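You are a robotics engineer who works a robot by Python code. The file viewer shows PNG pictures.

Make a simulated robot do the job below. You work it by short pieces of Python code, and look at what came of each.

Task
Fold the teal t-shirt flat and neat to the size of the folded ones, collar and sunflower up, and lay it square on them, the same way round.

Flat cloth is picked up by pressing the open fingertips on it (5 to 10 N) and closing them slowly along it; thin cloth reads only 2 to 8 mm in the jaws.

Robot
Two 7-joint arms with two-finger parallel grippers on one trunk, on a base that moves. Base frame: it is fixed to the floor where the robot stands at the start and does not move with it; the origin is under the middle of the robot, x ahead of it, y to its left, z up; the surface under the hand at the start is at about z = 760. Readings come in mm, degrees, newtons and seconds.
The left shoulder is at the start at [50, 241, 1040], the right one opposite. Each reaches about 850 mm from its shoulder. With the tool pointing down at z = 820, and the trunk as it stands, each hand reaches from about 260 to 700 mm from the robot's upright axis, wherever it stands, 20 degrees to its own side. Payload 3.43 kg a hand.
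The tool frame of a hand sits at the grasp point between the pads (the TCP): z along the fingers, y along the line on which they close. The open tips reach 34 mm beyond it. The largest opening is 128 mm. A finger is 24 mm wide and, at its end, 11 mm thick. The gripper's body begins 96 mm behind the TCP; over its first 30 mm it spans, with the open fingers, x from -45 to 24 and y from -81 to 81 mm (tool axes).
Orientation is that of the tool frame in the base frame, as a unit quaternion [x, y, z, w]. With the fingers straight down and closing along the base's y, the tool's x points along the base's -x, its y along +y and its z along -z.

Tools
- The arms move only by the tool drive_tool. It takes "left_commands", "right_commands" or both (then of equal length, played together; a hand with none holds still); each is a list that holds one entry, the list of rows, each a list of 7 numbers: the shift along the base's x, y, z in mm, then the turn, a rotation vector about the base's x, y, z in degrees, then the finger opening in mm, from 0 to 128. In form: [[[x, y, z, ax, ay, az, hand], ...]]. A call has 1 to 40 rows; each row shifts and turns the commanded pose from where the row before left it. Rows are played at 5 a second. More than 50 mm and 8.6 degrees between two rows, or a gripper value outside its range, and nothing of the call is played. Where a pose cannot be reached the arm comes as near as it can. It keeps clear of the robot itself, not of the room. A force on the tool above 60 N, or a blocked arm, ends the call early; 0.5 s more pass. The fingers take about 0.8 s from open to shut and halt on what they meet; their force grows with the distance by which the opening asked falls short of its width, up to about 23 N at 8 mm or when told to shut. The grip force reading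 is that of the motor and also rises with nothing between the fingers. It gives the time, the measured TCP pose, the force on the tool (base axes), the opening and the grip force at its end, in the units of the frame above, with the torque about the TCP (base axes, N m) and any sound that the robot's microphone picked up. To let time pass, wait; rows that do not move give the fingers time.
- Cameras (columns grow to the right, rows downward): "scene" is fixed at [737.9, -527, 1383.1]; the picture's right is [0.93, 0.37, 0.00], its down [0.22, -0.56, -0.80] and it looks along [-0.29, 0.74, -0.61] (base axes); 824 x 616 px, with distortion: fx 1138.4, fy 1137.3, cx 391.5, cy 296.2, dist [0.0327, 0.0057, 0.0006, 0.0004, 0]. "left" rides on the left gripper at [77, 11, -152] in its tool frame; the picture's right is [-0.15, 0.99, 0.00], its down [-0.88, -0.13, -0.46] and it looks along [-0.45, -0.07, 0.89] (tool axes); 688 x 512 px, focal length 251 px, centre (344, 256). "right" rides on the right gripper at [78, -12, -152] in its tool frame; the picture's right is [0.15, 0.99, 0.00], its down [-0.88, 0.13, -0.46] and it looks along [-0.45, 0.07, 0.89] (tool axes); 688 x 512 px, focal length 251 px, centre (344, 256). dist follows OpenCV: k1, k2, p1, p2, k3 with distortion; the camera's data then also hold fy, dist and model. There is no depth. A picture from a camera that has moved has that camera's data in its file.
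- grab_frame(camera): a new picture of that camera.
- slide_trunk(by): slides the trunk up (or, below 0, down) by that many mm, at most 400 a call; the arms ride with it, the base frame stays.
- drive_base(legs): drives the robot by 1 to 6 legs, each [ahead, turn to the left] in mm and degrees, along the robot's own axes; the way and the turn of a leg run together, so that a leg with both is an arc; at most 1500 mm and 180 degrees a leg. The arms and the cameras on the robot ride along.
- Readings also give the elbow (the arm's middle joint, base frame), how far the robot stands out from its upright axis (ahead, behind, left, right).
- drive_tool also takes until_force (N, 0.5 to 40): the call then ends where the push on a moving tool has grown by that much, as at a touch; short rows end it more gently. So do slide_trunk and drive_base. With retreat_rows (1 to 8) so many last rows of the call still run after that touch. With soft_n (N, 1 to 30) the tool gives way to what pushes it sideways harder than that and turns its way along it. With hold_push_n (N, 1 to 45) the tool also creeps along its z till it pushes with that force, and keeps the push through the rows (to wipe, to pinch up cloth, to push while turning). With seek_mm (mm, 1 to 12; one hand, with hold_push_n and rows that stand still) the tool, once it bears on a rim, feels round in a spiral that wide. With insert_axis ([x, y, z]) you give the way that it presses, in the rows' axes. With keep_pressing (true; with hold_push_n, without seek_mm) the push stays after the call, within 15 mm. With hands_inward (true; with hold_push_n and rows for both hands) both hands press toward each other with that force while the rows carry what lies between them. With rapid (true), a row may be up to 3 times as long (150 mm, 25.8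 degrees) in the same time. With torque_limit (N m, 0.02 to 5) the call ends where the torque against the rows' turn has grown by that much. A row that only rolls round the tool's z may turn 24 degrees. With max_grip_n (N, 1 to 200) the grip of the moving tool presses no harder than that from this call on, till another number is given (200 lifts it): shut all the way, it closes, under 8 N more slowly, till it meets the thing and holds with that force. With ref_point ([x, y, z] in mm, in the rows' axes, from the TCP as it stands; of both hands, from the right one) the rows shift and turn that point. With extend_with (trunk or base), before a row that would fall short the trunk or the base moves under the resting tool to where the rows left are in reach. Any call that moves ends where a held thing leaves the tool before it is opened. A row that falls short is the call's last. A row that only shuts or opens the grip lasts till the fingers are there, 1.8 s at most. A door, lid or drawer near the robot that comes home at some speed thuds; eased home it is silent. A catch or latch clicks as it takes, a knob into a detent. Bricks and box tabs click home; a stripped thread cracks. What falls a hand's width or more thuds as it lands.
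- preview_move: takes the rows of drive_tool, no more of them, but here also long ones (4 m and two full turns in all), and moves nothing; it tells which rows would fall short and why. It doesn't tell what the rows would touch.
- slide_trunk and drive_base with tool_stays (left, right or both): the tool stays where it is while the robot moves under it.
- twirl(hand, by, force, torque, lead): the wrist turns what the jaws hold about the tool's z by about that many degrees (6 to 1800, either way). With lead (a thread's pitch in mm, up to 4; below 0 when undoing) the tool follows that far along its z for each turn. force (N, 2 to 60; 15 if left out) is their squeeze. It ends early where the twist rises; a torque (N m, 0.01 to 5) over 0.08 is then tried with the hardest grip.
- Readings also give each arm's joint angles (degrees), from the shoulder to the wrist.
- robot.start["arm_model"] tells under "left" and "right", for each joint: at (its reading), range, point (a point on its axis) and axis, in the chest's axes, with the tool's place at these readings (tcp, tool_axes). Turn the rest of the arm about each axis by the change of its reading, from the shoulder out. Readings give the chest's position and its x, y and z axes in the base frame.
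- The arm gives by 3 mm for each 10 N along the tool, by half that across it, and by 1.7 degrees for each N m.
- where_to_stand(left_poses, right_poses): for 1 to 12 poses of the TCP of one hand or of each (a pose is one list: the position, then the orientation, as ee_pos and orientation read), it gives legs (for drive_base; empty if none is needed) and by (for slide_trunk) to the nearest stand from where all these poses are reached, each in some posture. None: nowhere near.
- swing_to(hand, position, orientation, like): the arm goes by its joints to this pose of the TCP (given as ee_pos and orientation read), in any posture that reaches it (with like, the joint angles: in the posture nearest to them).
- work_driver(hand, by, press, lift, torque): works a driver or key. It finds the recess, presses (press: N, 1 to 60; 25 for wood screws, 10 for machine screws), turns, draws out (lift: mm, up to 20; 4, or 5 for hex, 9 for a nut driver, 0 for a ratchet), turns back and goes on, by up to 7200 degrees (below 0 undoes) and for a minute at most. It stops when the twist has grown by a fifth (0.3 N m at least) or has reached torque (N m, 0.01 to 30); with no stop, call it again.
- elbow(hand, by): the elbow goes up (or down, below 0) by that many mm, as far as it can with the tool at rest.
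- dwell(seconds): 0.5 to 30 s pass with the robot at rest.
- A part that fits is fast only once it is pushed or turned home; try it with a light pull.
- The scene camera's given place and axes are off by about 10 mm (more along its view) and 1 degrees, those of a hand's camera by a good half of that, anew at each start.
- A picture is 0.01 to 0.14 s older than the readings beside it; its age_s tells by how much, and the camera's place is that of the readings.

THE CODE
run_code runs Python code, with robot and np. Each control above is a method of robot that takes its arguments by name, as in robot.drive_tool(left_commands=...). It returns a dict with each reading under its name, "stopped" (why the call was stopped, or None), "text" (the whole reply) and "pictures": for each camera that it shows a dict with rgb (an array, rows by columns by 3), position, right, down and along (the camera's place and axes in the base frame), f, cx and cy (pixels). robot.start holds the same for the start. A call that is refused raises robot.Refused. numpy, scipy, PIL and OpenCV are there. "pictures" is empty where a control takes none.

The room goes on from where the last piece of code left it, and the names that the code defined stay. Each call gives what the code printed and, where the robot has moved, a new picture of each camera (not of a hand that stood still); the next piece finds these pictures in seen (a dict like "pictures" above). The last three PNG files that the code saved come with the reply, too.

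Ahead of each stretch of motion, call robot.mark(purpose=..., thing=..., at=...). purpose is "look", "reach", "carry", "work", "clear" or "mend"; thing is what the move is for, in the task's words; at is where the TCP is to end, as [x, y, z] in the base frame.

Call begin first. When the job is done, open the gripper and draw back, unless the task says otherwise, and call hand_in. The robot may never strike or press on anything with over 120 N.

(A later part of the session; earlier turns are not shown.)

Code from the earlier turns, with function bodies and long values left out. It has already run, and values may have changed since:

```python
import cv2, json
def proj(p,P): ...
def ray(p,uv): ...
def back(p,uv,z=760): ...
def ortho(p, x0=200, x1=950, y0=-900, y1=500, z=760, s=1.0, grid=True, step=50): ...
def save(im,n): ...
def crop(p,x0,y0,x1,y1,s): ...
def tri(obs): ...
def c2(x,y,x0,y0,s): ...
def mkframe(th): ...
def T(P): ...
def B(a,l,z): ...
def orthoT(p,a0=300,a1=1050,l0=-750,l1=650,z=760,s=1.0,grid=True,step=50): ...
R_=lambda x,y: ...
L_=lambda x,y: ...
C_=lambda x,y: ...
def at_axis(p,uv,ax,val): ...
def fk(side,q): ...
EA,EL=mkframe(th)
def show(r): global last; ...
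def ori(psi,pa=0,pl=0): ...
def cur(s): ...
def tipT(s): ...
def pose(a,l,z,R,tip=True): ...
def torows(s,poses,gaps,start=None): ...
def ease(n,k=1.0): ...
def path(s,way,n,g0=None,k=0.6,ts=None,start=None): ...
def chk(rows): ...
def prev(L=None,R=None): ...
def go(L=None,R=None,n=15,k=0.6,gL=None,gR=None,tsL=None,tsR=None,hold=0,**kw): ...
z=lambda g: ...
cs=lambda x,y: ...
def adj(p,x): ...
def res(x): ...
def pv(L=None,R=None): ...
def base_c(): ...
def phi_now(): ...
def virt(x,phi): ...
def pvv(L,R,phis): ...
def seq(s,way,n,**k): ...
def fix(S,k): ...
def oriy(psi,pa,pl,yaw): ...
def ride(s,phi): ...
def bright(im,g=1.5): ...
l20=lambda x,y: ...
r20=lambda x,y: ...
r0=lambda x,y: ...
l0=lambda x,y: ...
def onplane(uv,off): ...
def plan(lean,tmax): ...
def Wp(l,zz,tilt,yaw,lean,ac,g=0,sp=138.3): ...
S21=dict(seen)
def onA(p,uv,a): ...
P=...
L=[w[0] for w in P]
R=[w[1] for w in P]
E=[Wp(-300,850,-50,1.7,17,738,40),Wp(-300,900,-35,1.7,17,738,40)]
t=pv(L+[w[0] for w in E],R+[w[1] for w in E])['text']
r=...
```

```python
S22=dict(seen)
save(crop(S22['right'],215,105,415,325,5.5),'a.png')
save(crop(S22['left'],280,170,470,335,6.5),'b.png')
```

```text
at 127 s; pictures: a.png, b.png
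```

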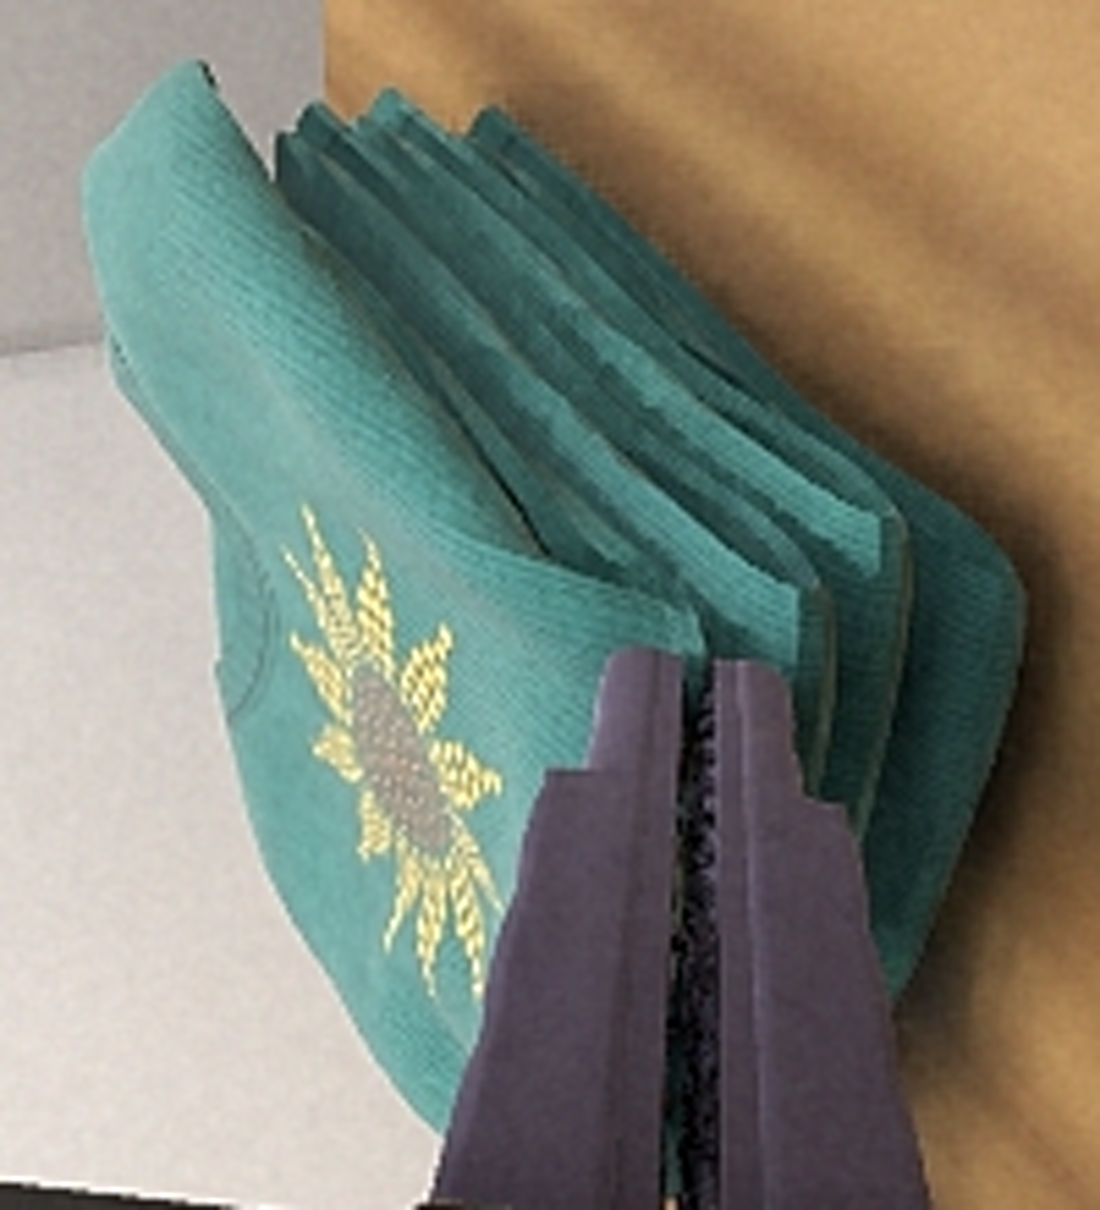

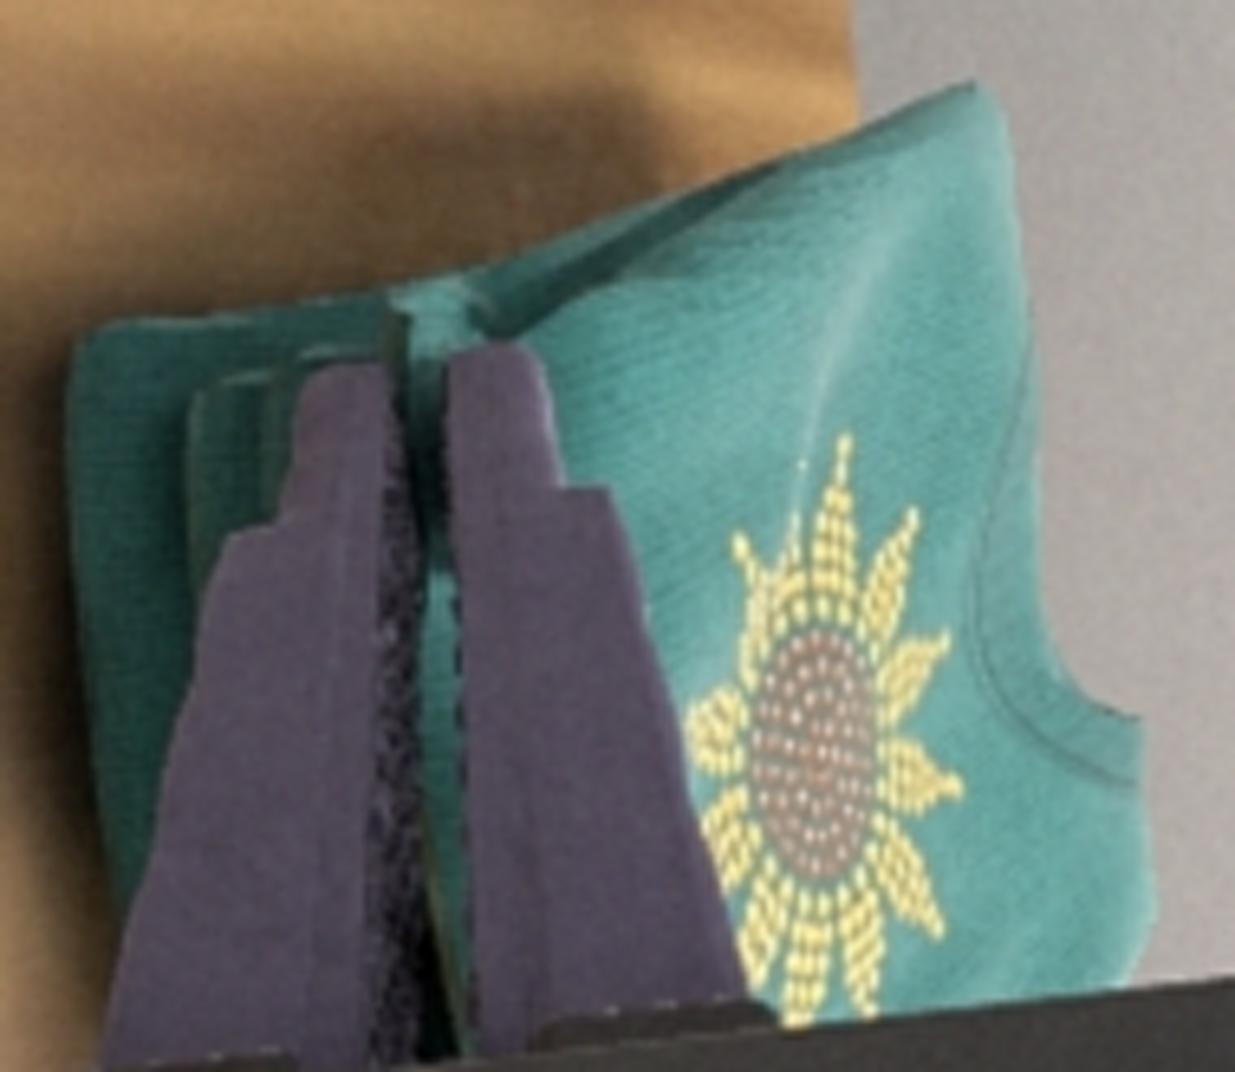

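```python
def mk(S,k,x0,y0,s,f=True): return lambda x,y:((fix(S,k) if f else S[k]),c2(x,y,x0,y0,s))
for f in (True,False):
    rr_=mk(S22,'right',215,105,5.5,f); ll_=mk(S22,'left',280,170,6.5,f)
    for n,o in [('flower',[rr_(400,765),ll_(815,757)]),('petal collar',[rr_(316,748),ll_(958,787)]),('petal far',[rr_(433,992),ll_(845,437)]),('petal far2',[rr_(388,947),ll_(914,512)]),('collar seam',[rr_(277,610),ll_(975,610)]),('near collar',[rr_(108,345),ll_(1138,718)])]:
        X,e=tri(o); print(f,n,T(X).round(),np.round(np.abs(e).max(),1))
p=fix(S22,'right')
for n,uv in [('shoulder near corner',(203,62)),('shoulder top',(83,185)),('hem near',(278,135)),('ref shoulder',(315,103)),('ref2',(388,90))]:
    print(n,[onA(p,c2(*uv,215,105,5.5),a) for a in (650,658,666,680)])
```

```text
True flower [ 745. -409.  837.] 0.1
True petal collar [ 740. -417.  856.] 2.8
True petal far [ 800. -393.  846.] 9.0
True petal far2 [ 787. -400.  854.] 8.5
True collar seam [ 755. -480.  836.] 1.1
True near collar [ 717. -544.  847.] 0.3
False flower [ 745. -409.  841.] 0.7
False petal collar [ 739. -417.  859.] 2.0
False petal far [ 799. -393.  850.] 7.9
False petal far2 [ 787. -400.  857.] 7.4
False collar seam [ 754. -480.  840.] 0.3
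False near collar [ 716. -542.  852.] 0.8
shoulder near corner [array([ 650., -531.,  823.]), array([ 658., -554.,  815.]), array([ 666., -577.,  807.]), array([ 680., -617.,  792.])]
shoulder top [array([ 650., -476.,  866.]), array([ 658., -495.,  861.]), array([ 666., -514.,  856.]), array([ 680., -547.,  847.])]
hem near [array([ 650., -492.,  824.]), array([ 658., -512.,  815.]), array([ 666., -532.,  807.]), array([ 680., -567.,  793.])]
ref shoulder [array([ 650., -506.,  809.]), array([ 658., -527.,  800.]), array([ 666., -549.,  791.]), array([ 680., -586.,  774.])]
ref2 [array([ 650., -511.,  790.]), array([ 658., -532.,  780.]), array([ 666., -554.,  769.]), array([ 680., -592.,  750.])]
at 127 s; pictures: none, as the robot has not moved
```

```python
robot.mark(purpose='clear',thing='folded teal t-shirt',at=B(800,-300,950).tolist())
P=[Wp(-325,832,-52,1.7,17,741,16),Wp(-322,835,-52,1.7,17,740.5,38),Wp(-298,853,-50,1.7,17,734,40),Wp(-300,895,-38,1.7,18,735,40),Wp(-345,935,-22,1.7,20,742,40)]
L=[w[0] for w in P]; R=[w[1] for w in P]
t=pv(L,R)['text']; print(t)
ts=[0,.12,.32,.52,.75,1]
if 'every' in t: r=go(L=L,R=R,n=17,k=0.1,gL=9,gR=9,tsL=ts,tsR=ts)
```

```text
every row is in reach
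left max step (np.float64(18.3), np.float64(3.8))
right max step (np.float64(18.3), np.float64(3.8))
stopped: None t 130.7
left T [ 798.8 -330.2  961.6] z [ 0.35 -0.33 -0.88] x [0.94 0.15 0.32] F [ 0.4 -0.5  1.4] gap 37.8 gf 0.1 q [115.2, 14.0, -112.4, 60.1, 102.5, -65.2, -95.5] elb [ 622.   34. 1162.]
right T [ 661.5 -335.2  963.7] z [ 0.35 -0.33 -0.88] x [-0.94 -0.16 -0.32] F [-0.6  1.7  0.8] gap 38.2 gf 0.0 q [106.3, 4.2, -87.8, 75.3, -103.6, 92.2, -150.1] elb [ 332. -426. 1127.]
chest [ 182.3  -27.6 1038.7] base [169.3, -72.6, -48.7]
at 131 s; pictures: scene, right, left
```

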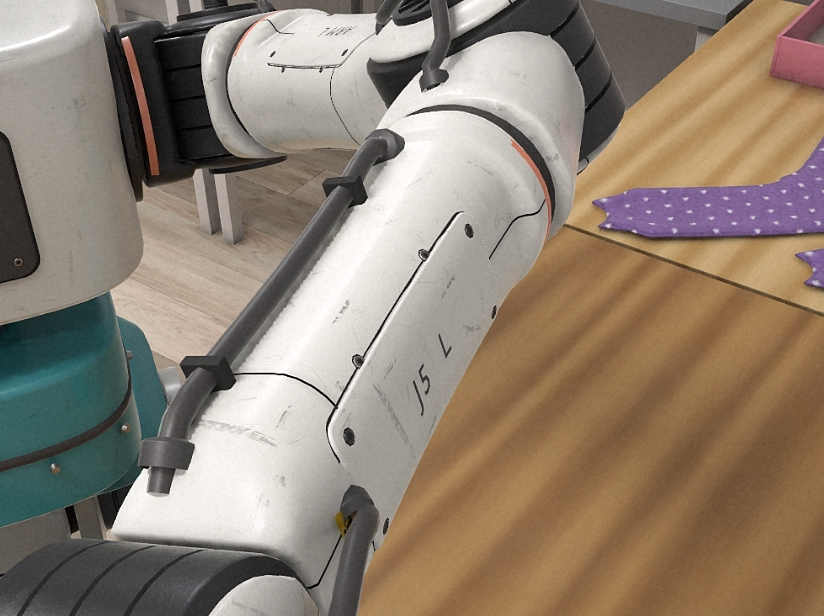

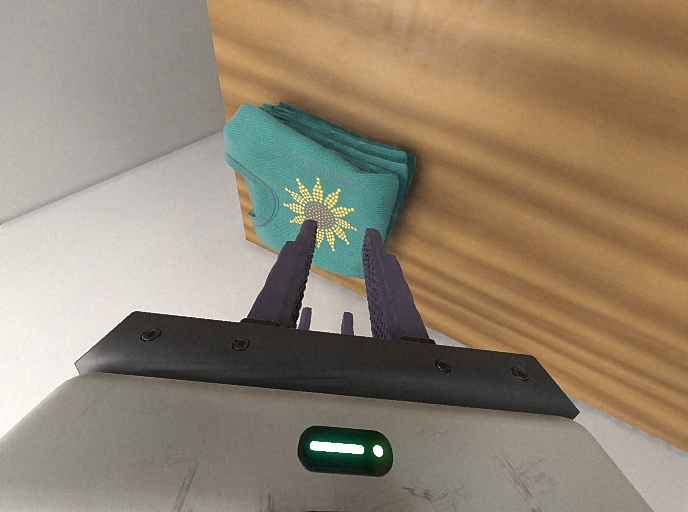

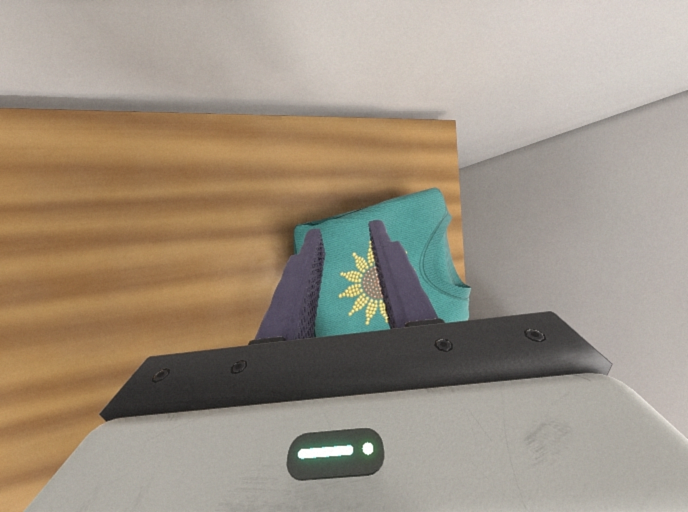

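```python
S23=dict(seen)
save(np.hstack([orthoT(S23[k],610,900,-590,-290,z=838,s=2.3,step=20) for k in ('left','right')]),'a.png')
save(crop(S23['right'],210,90,430,290,5.5),'b.png')
save(crop(S23['left'],280,175,485,345,6),'c.png')
for k in ('left','right'): print(T(S23[k]['position']).round())
```

```text
[ 818. -278. 1124.]
[ 536. -308. 1076.]
at 131 s; pictures: a.png, b.png, c.png
```

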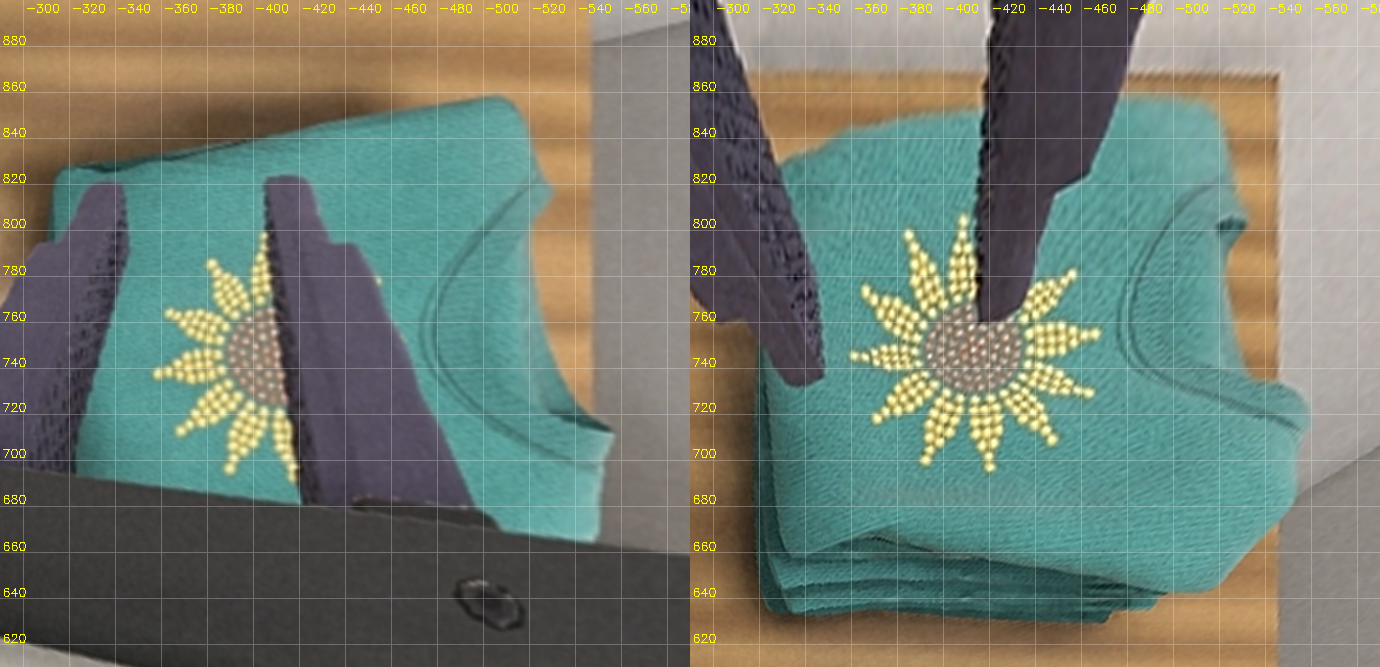

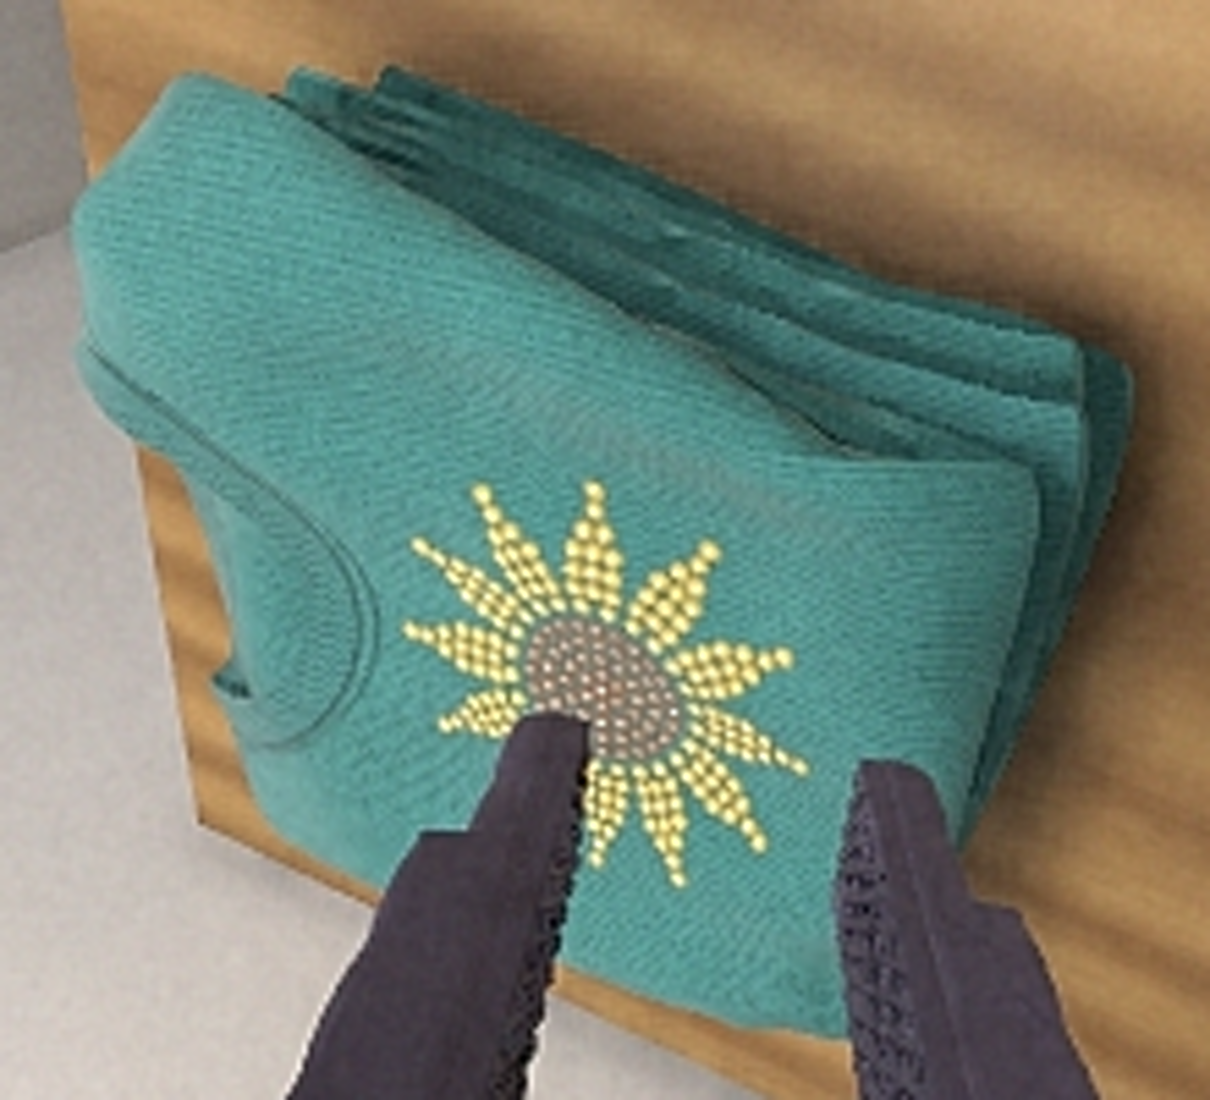

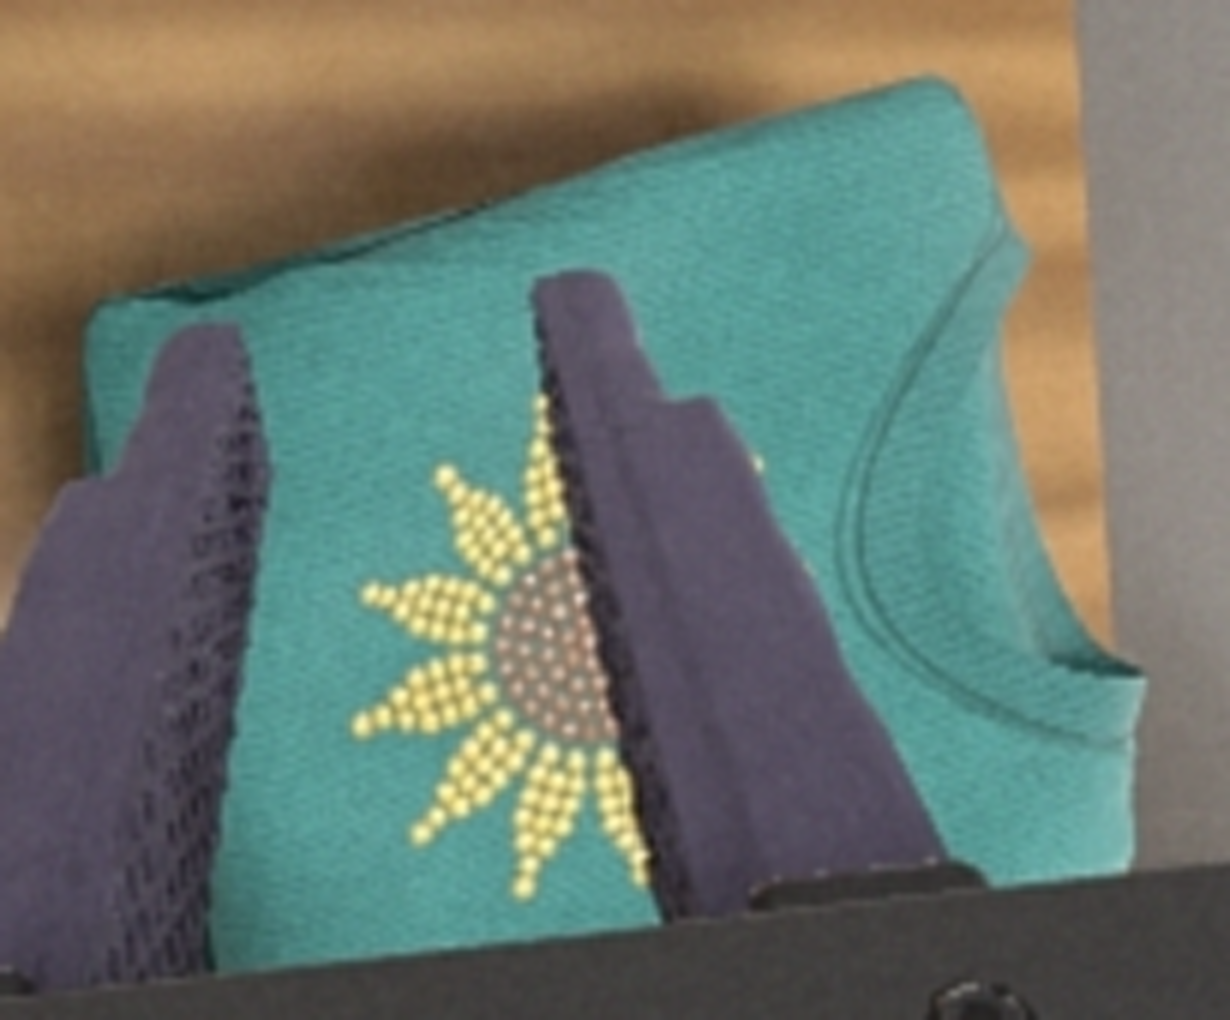

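```python
r23=mk(S23,'right',210,90,5.5,False); l23=mk(S23,'left',280,175,6,False); r22=mk(S22,'right',215,105,5.5,False); l22=mk(S22,'left',280,170,6.5,False)
for n,o in [('flower',[r23(602,690),l23(572,645)]),('petal fold',[r23(803,768),l23(362,724)]),('petal near',[r23(594,490),l23(525,888)]),('petal near2',[r23(483,493),l23(643,878)]),
            ('petal far',[r23(596,860),l23(540,400)]),('near neck seam',[r23(80,340),l23(1133,742)]),('near collar tip',[r23(85,385),l23(1145,678)]),('far collar tip',[r23(213,685),l23(1028,258)]),('collar front',[r23(375,620),l23(838,545)]),
            ('near shoulder corner',[r23(185,75),r22(195,62)]),('hem/ref corner',[r23(297,68),r22(388,90)])]:
    X,e=tri(o); print(n,T(X).round(),np.round(np.abs(e).max(),1))
for phi in (20,16,12):
    R=[(*tipT('right'),cur('right')[1],40),(670,-440,930,ori(135,10,-10),60),(676,-492,890,ori(90,-4),68),(678,-495,824,ori(90,-5),68),(705,-495,824,ori(90,0),0),(690,-495,830,ori(90,45),0)]
    L=[ride('left',phi)]*len(R)
    print(phi,pvv(L,R,phi))
```

```text
flower [ 746. -409.  839.] 2.4
petal fold [ 740. -358.  844.] 0.9
petal near [ 693. -404.  839.] 12.0
petal near2 [ 695. -424.  852.] 11.1
petal far [ 798. -405.  843.] 1.6
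near neck seam [ 702. -541.  852.] 1.2
near collar tip [ 716. -547.  849.] 0.2
far collar tip [ 816. -540.  827.] 0.7
collar front [ 757. -475.  837.] 1.1
near shoulder corner [ 647. -521.  833.] 0.1
hem/ref corner [ 657. -530.  786.] 0.1
20 every row is in reach
16 every row is in reach
12 every row is in reach
at 131 s; pictures: scene
```

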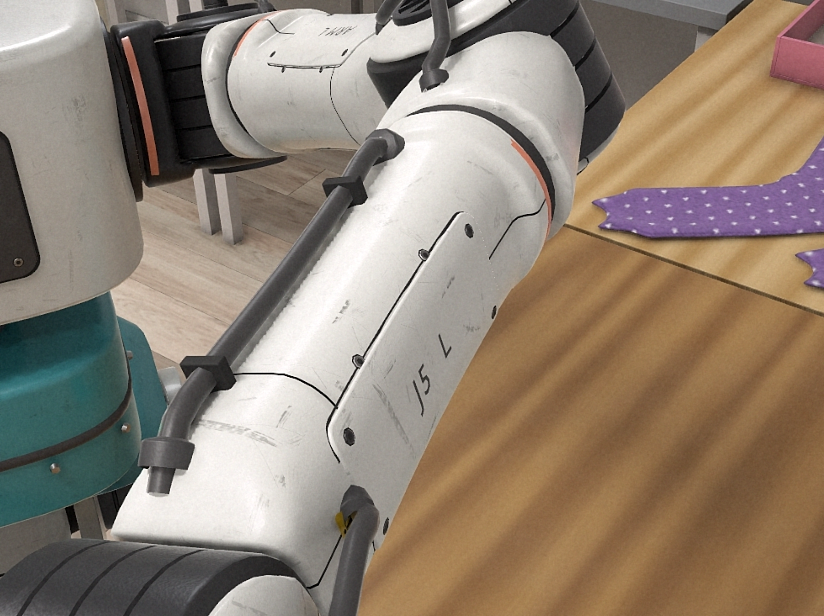

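```python
robot.mark(purpose='mend',thing='folded teal t-shirt shoulder',at=B(678,-495,860).tolist())
r=robot.drive_base(legs=[[0,15]],tool_stays='right'); show(r); print(phi_now())
R=[(668,-430,925,ori(135,10,-12),56),(676,-490,890,ori(90,-3,-3),68)]
t=pv(None,R)['text']; print(t)
if 'every' in t: r=go(R=R,n=16,k=0.4,gR=40,tsR=[0,.5,1])
```

```text
stopped: None t 133.6
left T [ 856.3 -162.3  961.9] z [ 0.43 -0.23 -0.87] x [0.86 0.39 0.32] F [-0.8  1.5  1.7] gap 37.8 gf 0.1 q [115.5, 14.2, -112.9, 60.5, 102.6, -64.8, -95.0] elb [ 592.  145. 1163.]
right T [ 660.3 -337.2  963.8] z [ 0.35 -0.33 -0.87] x [-0.94 -0.15 -0.32] F [-0.5  1.9  2.7] gap 38.2 gf 0.0 q [107.5, 25.4, -89.1, 93.3, -103.0, 97.9, -139.8] elb [ 370. -472. 1126.]
chest [ 182.3  -27.8 1038.9] base [167.3, -71.7, -34.1]
19.700000000000003
every row is in reach
right max step (np.float64(12.3), np.float64(7.8))
stopped: None t 137.3
left T [ 856.1 -162.3  962. ] z [ 0.43 -0.23 -0.87] x [0.86 0.39 0.32] F [-0.5 -1.   0.1] gap 37.8 gf 0.1 q [115.5, 14.3, -112.9, 60.6, 102.6, -64.7, -95.0] elb [ 592.  145. 1163.]
right T [ 676.9 -487.6  923.3] z [-0.05 -0.05 -1.  ] x [-0.    1.   -0.05] F [-0.6  2.3  0.9] gap 69.1 gf 0.1 q [100.4, 19.8, -85.8, 38.1, -93.2, 105.4, -91.6] elb [ 397. -451. 1094.]
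chest [ 182.3  -27.9 1038.9] base [167.3, -71.7, -34.1]
at 137 s; pictures: scene, right, left
```

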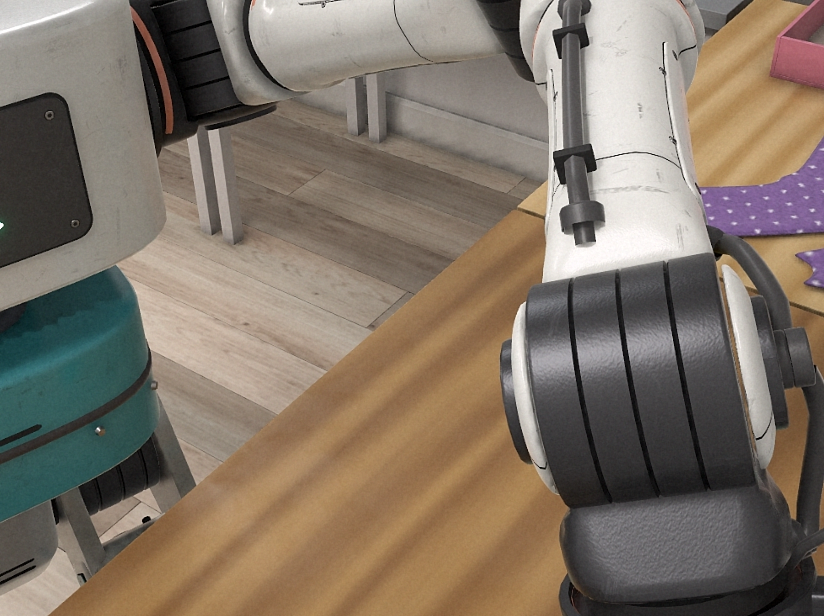

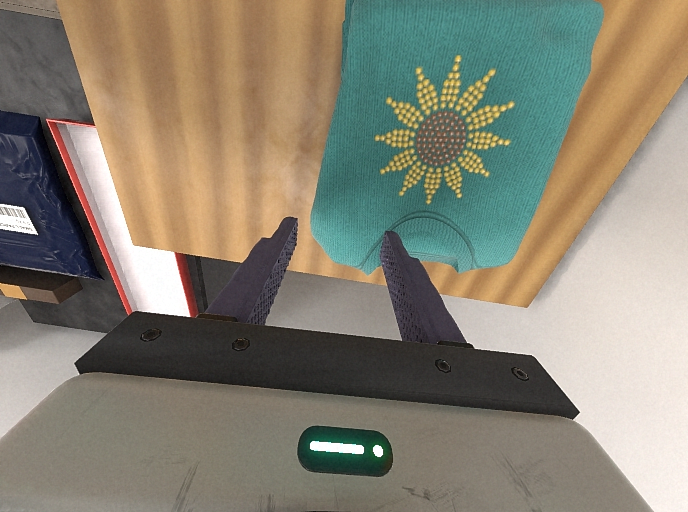

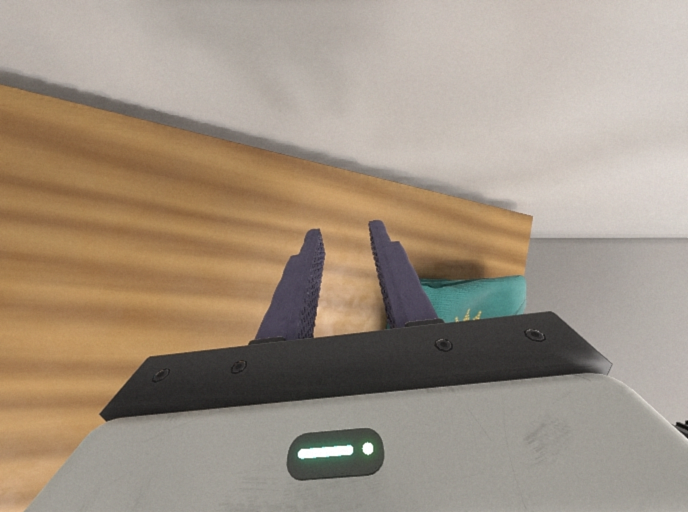

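```python
S24=dict(seen)
REF=np.array([(653,-330),(656,-420),(659,-520),(690,-529),(700,-544),(742,-527),(799,-542),(811,-527),(835,-517),(838,-505),(826,-328),(740,-321),(653,-330)],float)
def plan_view(p,z=838,s=3.2):
    im=orthoT(p,610,890,-580,-290,z=z,s=s,step=20)
    pts=np.stack([(-290-REF[:,1])*s,(890-REF[:,0])*s],1).astype(np.int32)
    cv2.polylines(im,[pts],False,(255,60,60),1); return im
save(plan_view(fix(S24,'right')),'a.png'); print(T(S24['right']['position']).round())
save(crop(S24['left'],410,260,540,330,8),'b.png')
```

```text
[ 674. -402. 1071.]
at 137 s; pictures: a.png, b.png
```

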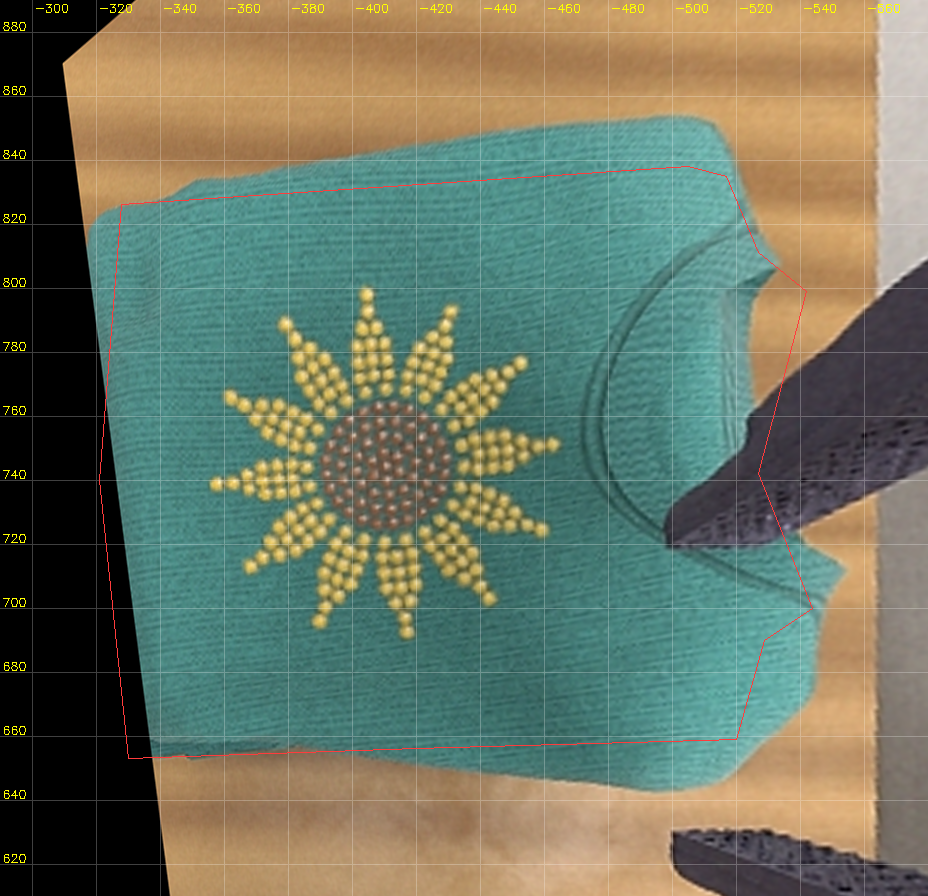

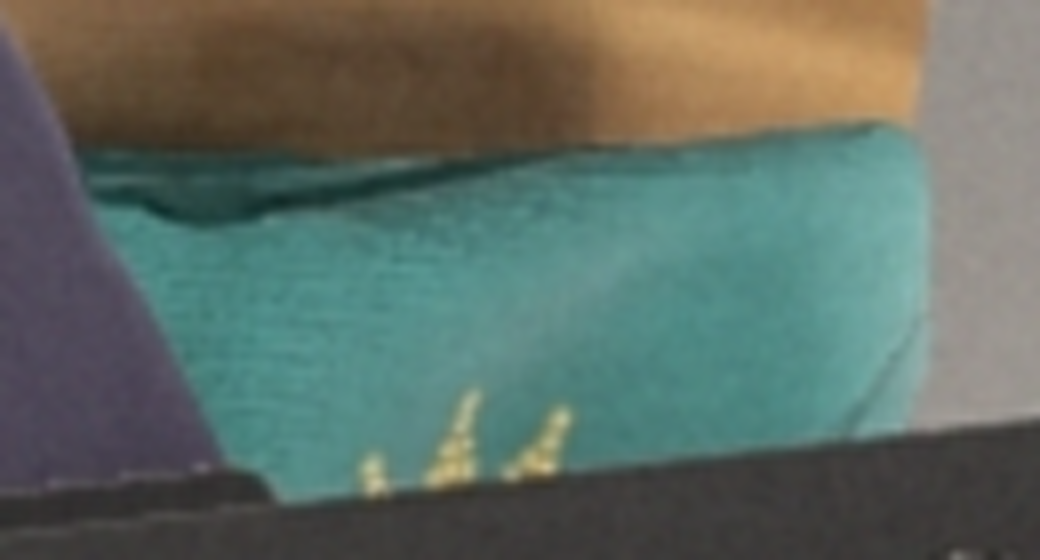

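```python
o=ori(90,-5,0)
r=go(R=[(671,-496,850,o,74)],n=5,k=0.8,gR=70)
rows=[[0,0,-3,0,0,0,74]]*12
r=robot.drive_tool(right_commands=[rows],until_force=5); show(r); print(tipT('right'))
```

```text
right max step (np.float64(11.6), np.float64(1.0))
stopped: None t 138.6
left T [ 856.1 -162.2  962. ] z [ 0.43 -0.23 -0.87] x [0.86 0.39 0.32] F [-0.7 -0.4  0.7] gap 37.8 gf 0.0 q [115.5, 14.3, -112.9, 60.6, 102.6, -64.7, -95.0] elb [ 592.  145. 1163.]
right T [ 674.8 -496.6  883.9] z [-0.08  0.   -1.  ] x [0. 1. 0.] F [-0.3  0.4  0.9] gap 72.0 gf 0.0 q [96.5, 19.4, -85.7, 33.5, -92.3, 103.5, -95.3] elb [ 401. -451. 1074.]
chest [ 182.3  -27.9 1038.9] base [167.3, -71.7, -34.1]
stopped: stopped in row 8 (right hand): the force on the tool changed by as much as was asked; the commanded pose now lies on the row's line, as far along as the tool got t 140.8
left T [ 855.8 -162.1  962.2] z [ 0.43 -0.23 -0.87] x [0.86 0.39 0.32] F [ 0.3 -0.1  1.3] gap 37.8 gf 0.0 q [115.5, 14.3, -112.9, 60.6, 102.6, -64.7, -95.0] elb [ 592.  145. 1163.]
right T [ 675.1 -496.5  868.8] z [-0.08  0.   -1.  ] x [0. 1. 0.] F [-0.9  0.9  3.9] gap 72.0 gf 0.0 q [95.0, 20.4, -85.7, 35.5, -92.4, 101.8, -94.3] elb [ 399. -455. 1066.]
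chest [ 182.   -27.7 1038.9] base [167.3, -71.7, -34.1]
[ 672.41094825 -496.41217658  834.9055832 ]
at 141 s; pictures: scene, right
```

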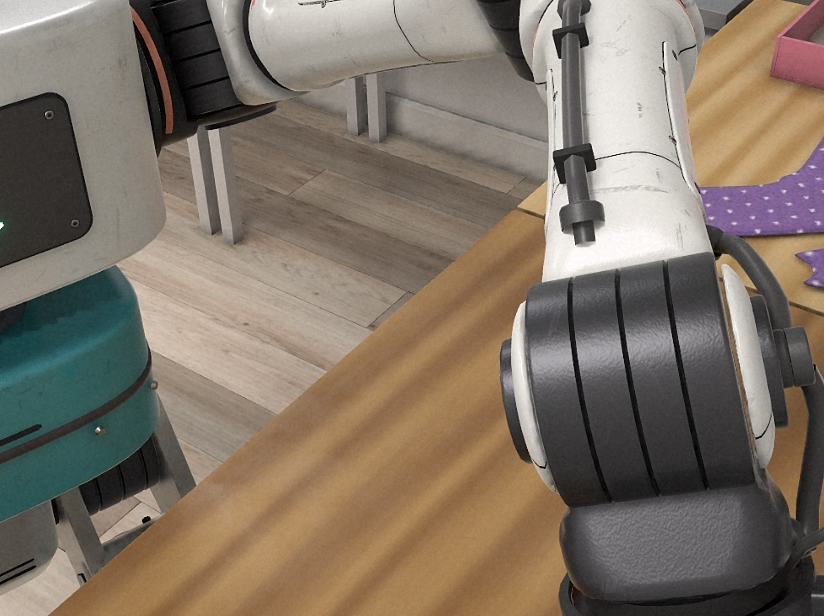

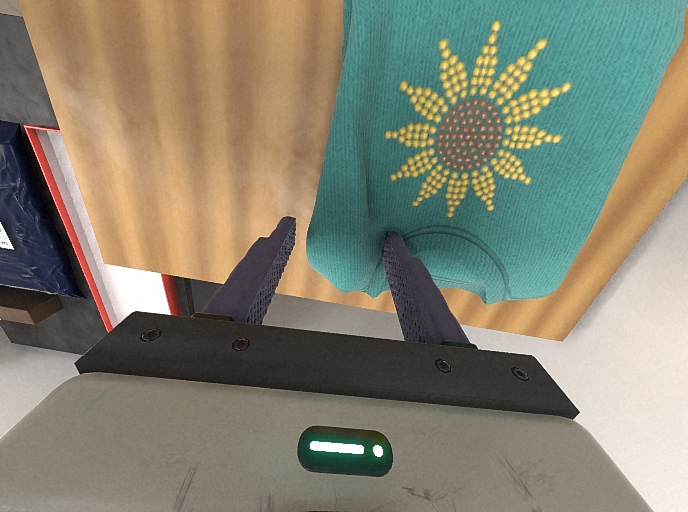

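```python
I=np.array([708.3,-496.4,831.0])
def cen(g,p): return I-g/2*np.array([np.cos(np.radians(p)),0,np.sin(np.radians(p))])
sched=[(72,-2),(72,1),(72,4)]+[(g,4) for g in range(68,9,-4)]+[(9,4),(9,4)]
poses=[pose(*cen(g,p),ori(90,p)) for g,p in sched]
gg=[74,74,70]+[max(g-4,9) for g,p in sched[3:]]
rows=torows('right',poses,gg)+[z(0)]
print(len(rows),chk(rows))
r=robot.drive_tool(right_commands=[rows]); show(r); print(tipT('right'))
```

```text
21 (np.float64(3.0), np.float64(3.0))
stopped: None t 146.1
left T [ 855.7 -162.   962.4] z [ 0.43 -0.23 -0.87] x [0.86 0.39 0.32] F [ 0.2 -1.9  1.5] gap 37.8 gf 0.1 q [115.5, 14.3, -112.9, 60.6, 102.6, -64.7, -95.0] elb [ 592.  145. 1163.]
right T [ 700.  -496.8  865.3] z [ 0.06  0.   -1.  ] x [0. 1. 0.] F [-3.4  2.7  4.4] gap 11.5 gf 23.5 q [94.0, 23.2, -84.0, 40.8, -93.3, 94.3, -91.6] elb [ 389. -467. 1061.]
chest [ 181.9  -27.5 1038.9] base [167.3, -71.7, -34.1]
[ 702.1263803  -496.79761079  831.36371989]
at 146 s; pictures: scene, right
```

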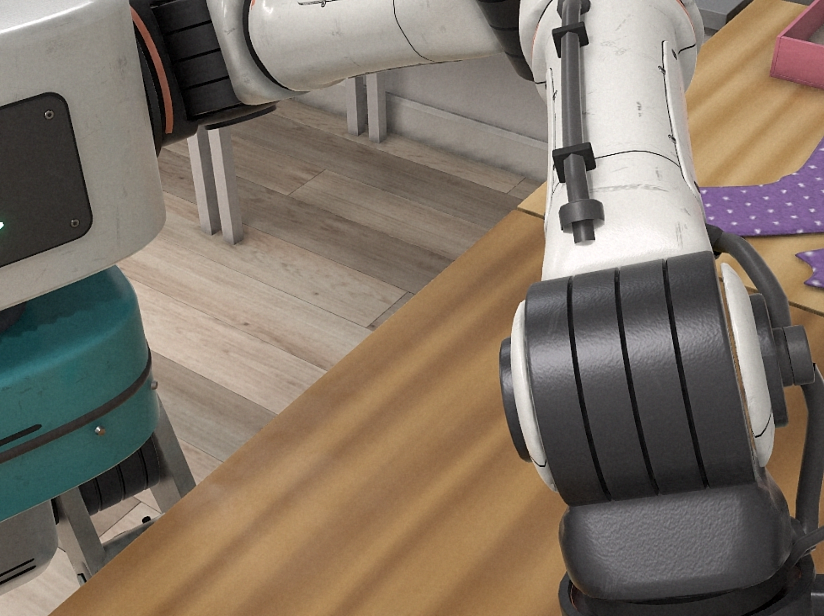

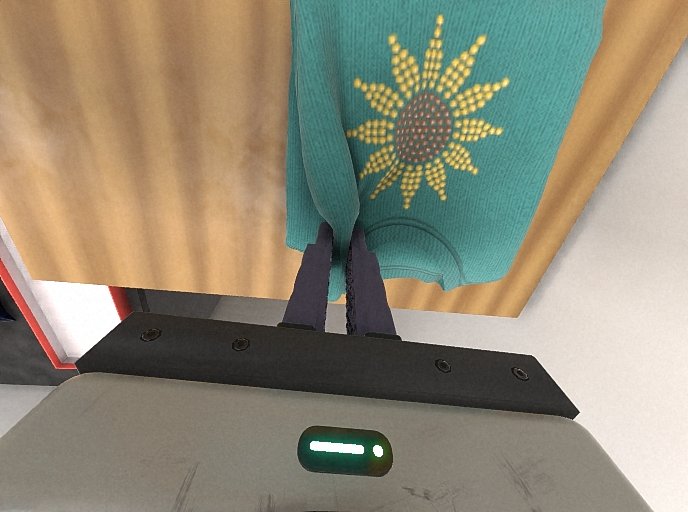

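```python
S25=dict(seen)
save(plan_view(fix(S25,'right'),z=835),'a.png')
save(crop(S25['right'],260,0,540,320,3.6),'b.png')
g=robot.grab_frame(camera='left')['pictures']['left']; save(crop(g,410,250,560,330,7),'c.png')
```

```text
at 146 s; pictures: a.png, b.png, c.png
```

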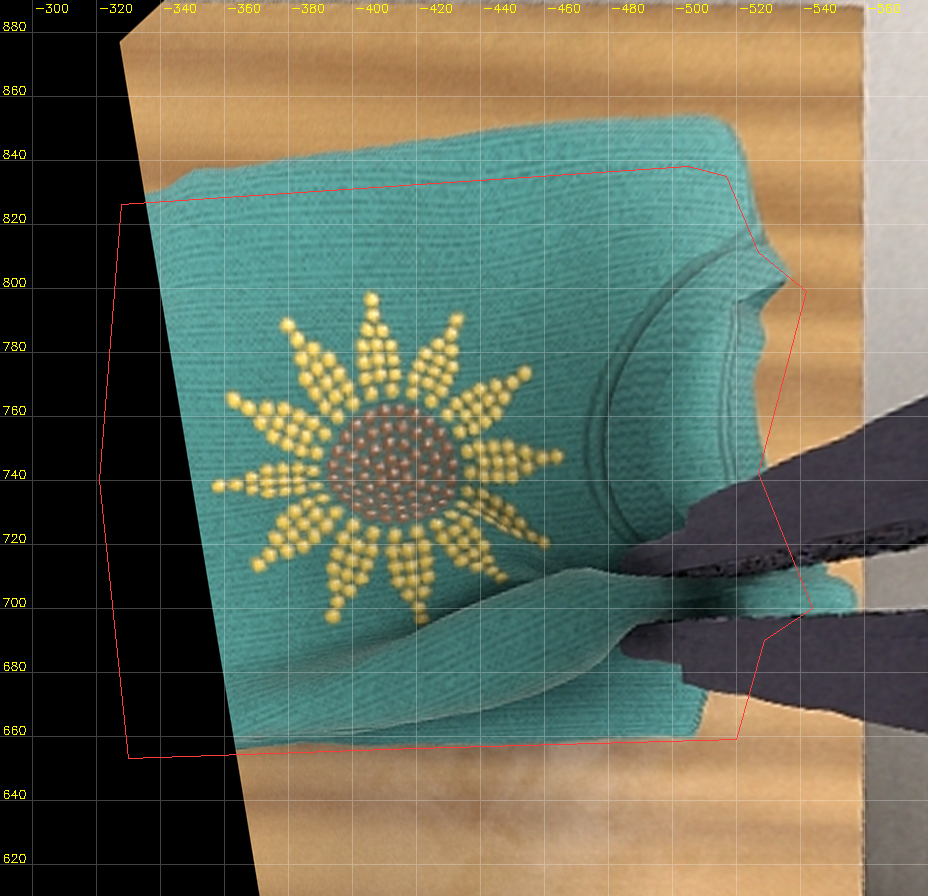

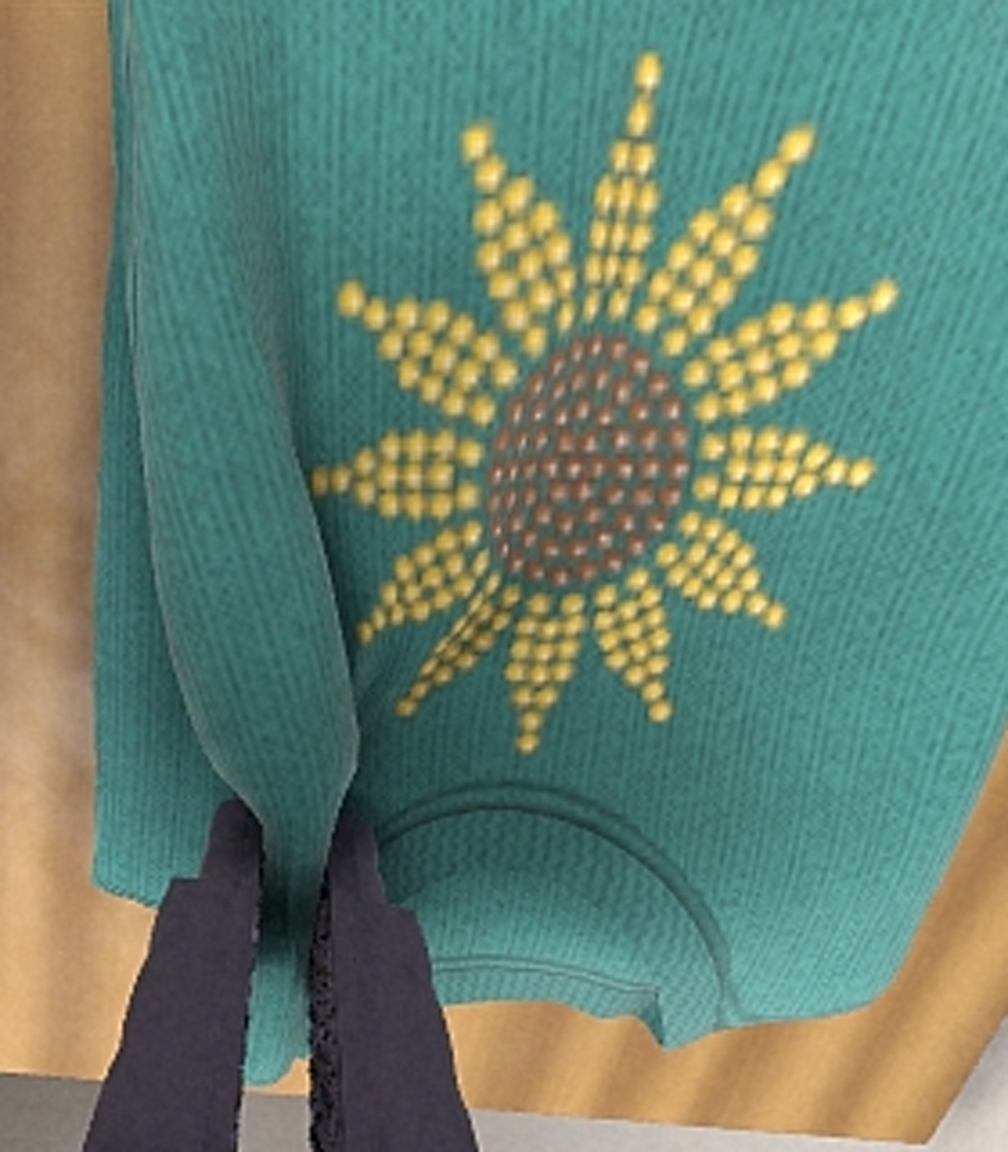

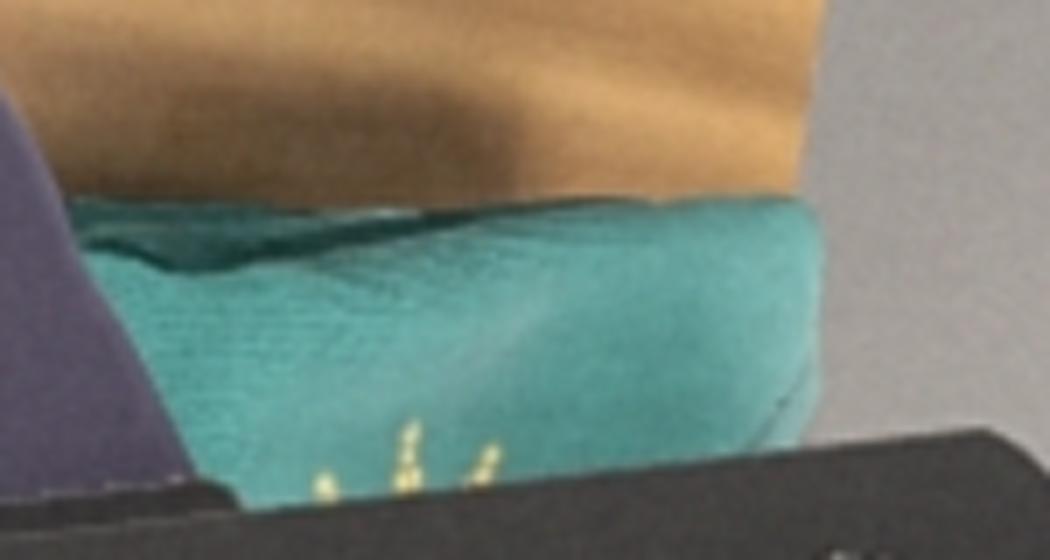

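```python
R=[(699,-496.5,837,ori(90,22),0),(688,-496.5,839,ori(90,58),0)]
t=pv(None,R)['text']; print(t)
if 'every' in t: r=go(R=R,n=12,k=0.6,tsR=[0,.38,1]); print(tipT('right'))
```

```text
every row is in reach
right max step (np.float64(5.1), np.float64(6.4))
stopped: None t 148.8
left T [ 856.  -162.2  962.1] z [ 0.43 -0.23 -0.87] x [0.86 0.39 0.32] F [-0.6 -1.1  2.6] gap 37.8 gf 0.0 q [115.5, 14.3, -112.9, 60.6, 102.6, -64.7, -95.1] elb [ 593.  145. 1163.]
right T [ 660.2 -496.2  854.9] z [ 0.85 -0.   -0.53] x [-0.    1.   -0.01] F [-0.3  0.4  2.6] gap 10.4 gf 22.4 q [70.0, 68.8, -77.0, 108.9, -129.7, 34.6, -52.9] elb [ 172. -580.  999.]
chest [ 182.2  -27.9 1038.9] base [167.3, -71.7, -34.1]
[ 689.1053955  -496.2709365   836.93221801]
at 149 s; pictures: scene, right
```

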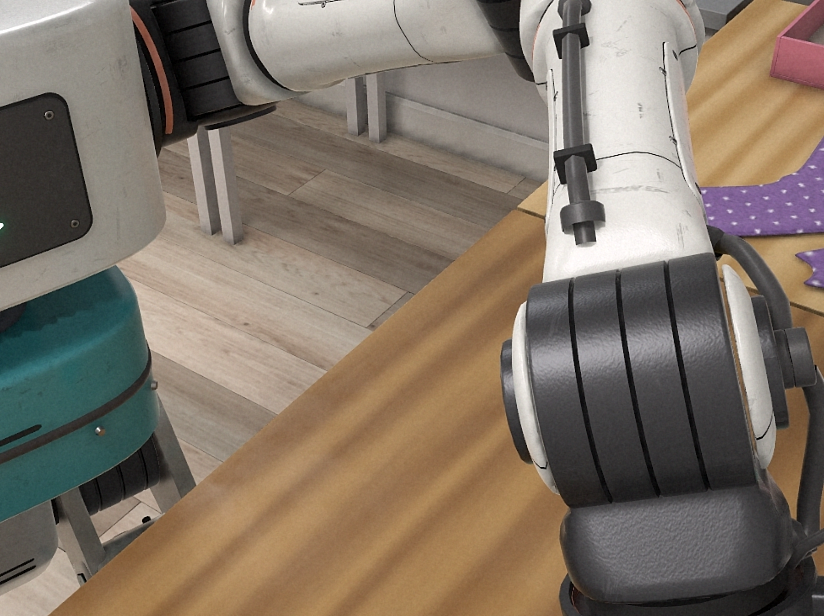

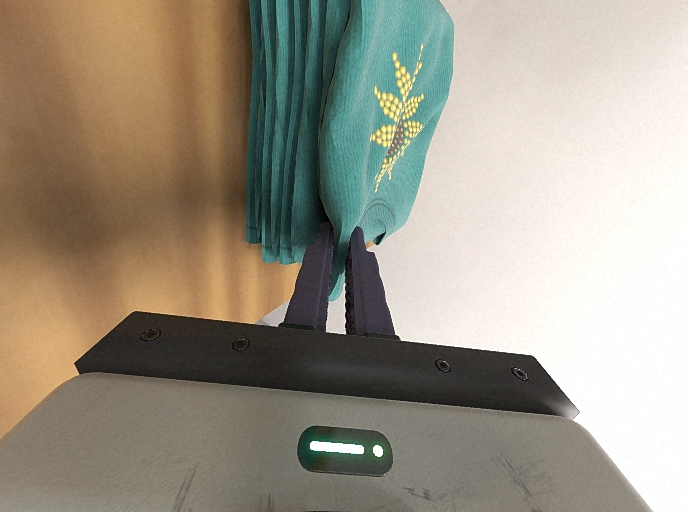

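```python
S26=dict(seen)
save(np.rot90(crop(S26['right'],230,0,470,310,4),1).copy(),'a.png')
g=robot.grab_frame(camera='left')['pictures']['left']; save(crop(g,410,250,560,330,7),'b.png')
save(np.hstack([orthoT(q,780,890,-580,-290,z=832,s=2.4,step=20) for q in (S24['left'],g)]),'c.png')
```

```text
at 149 s; pictures: a.png, b.png, c.png
```

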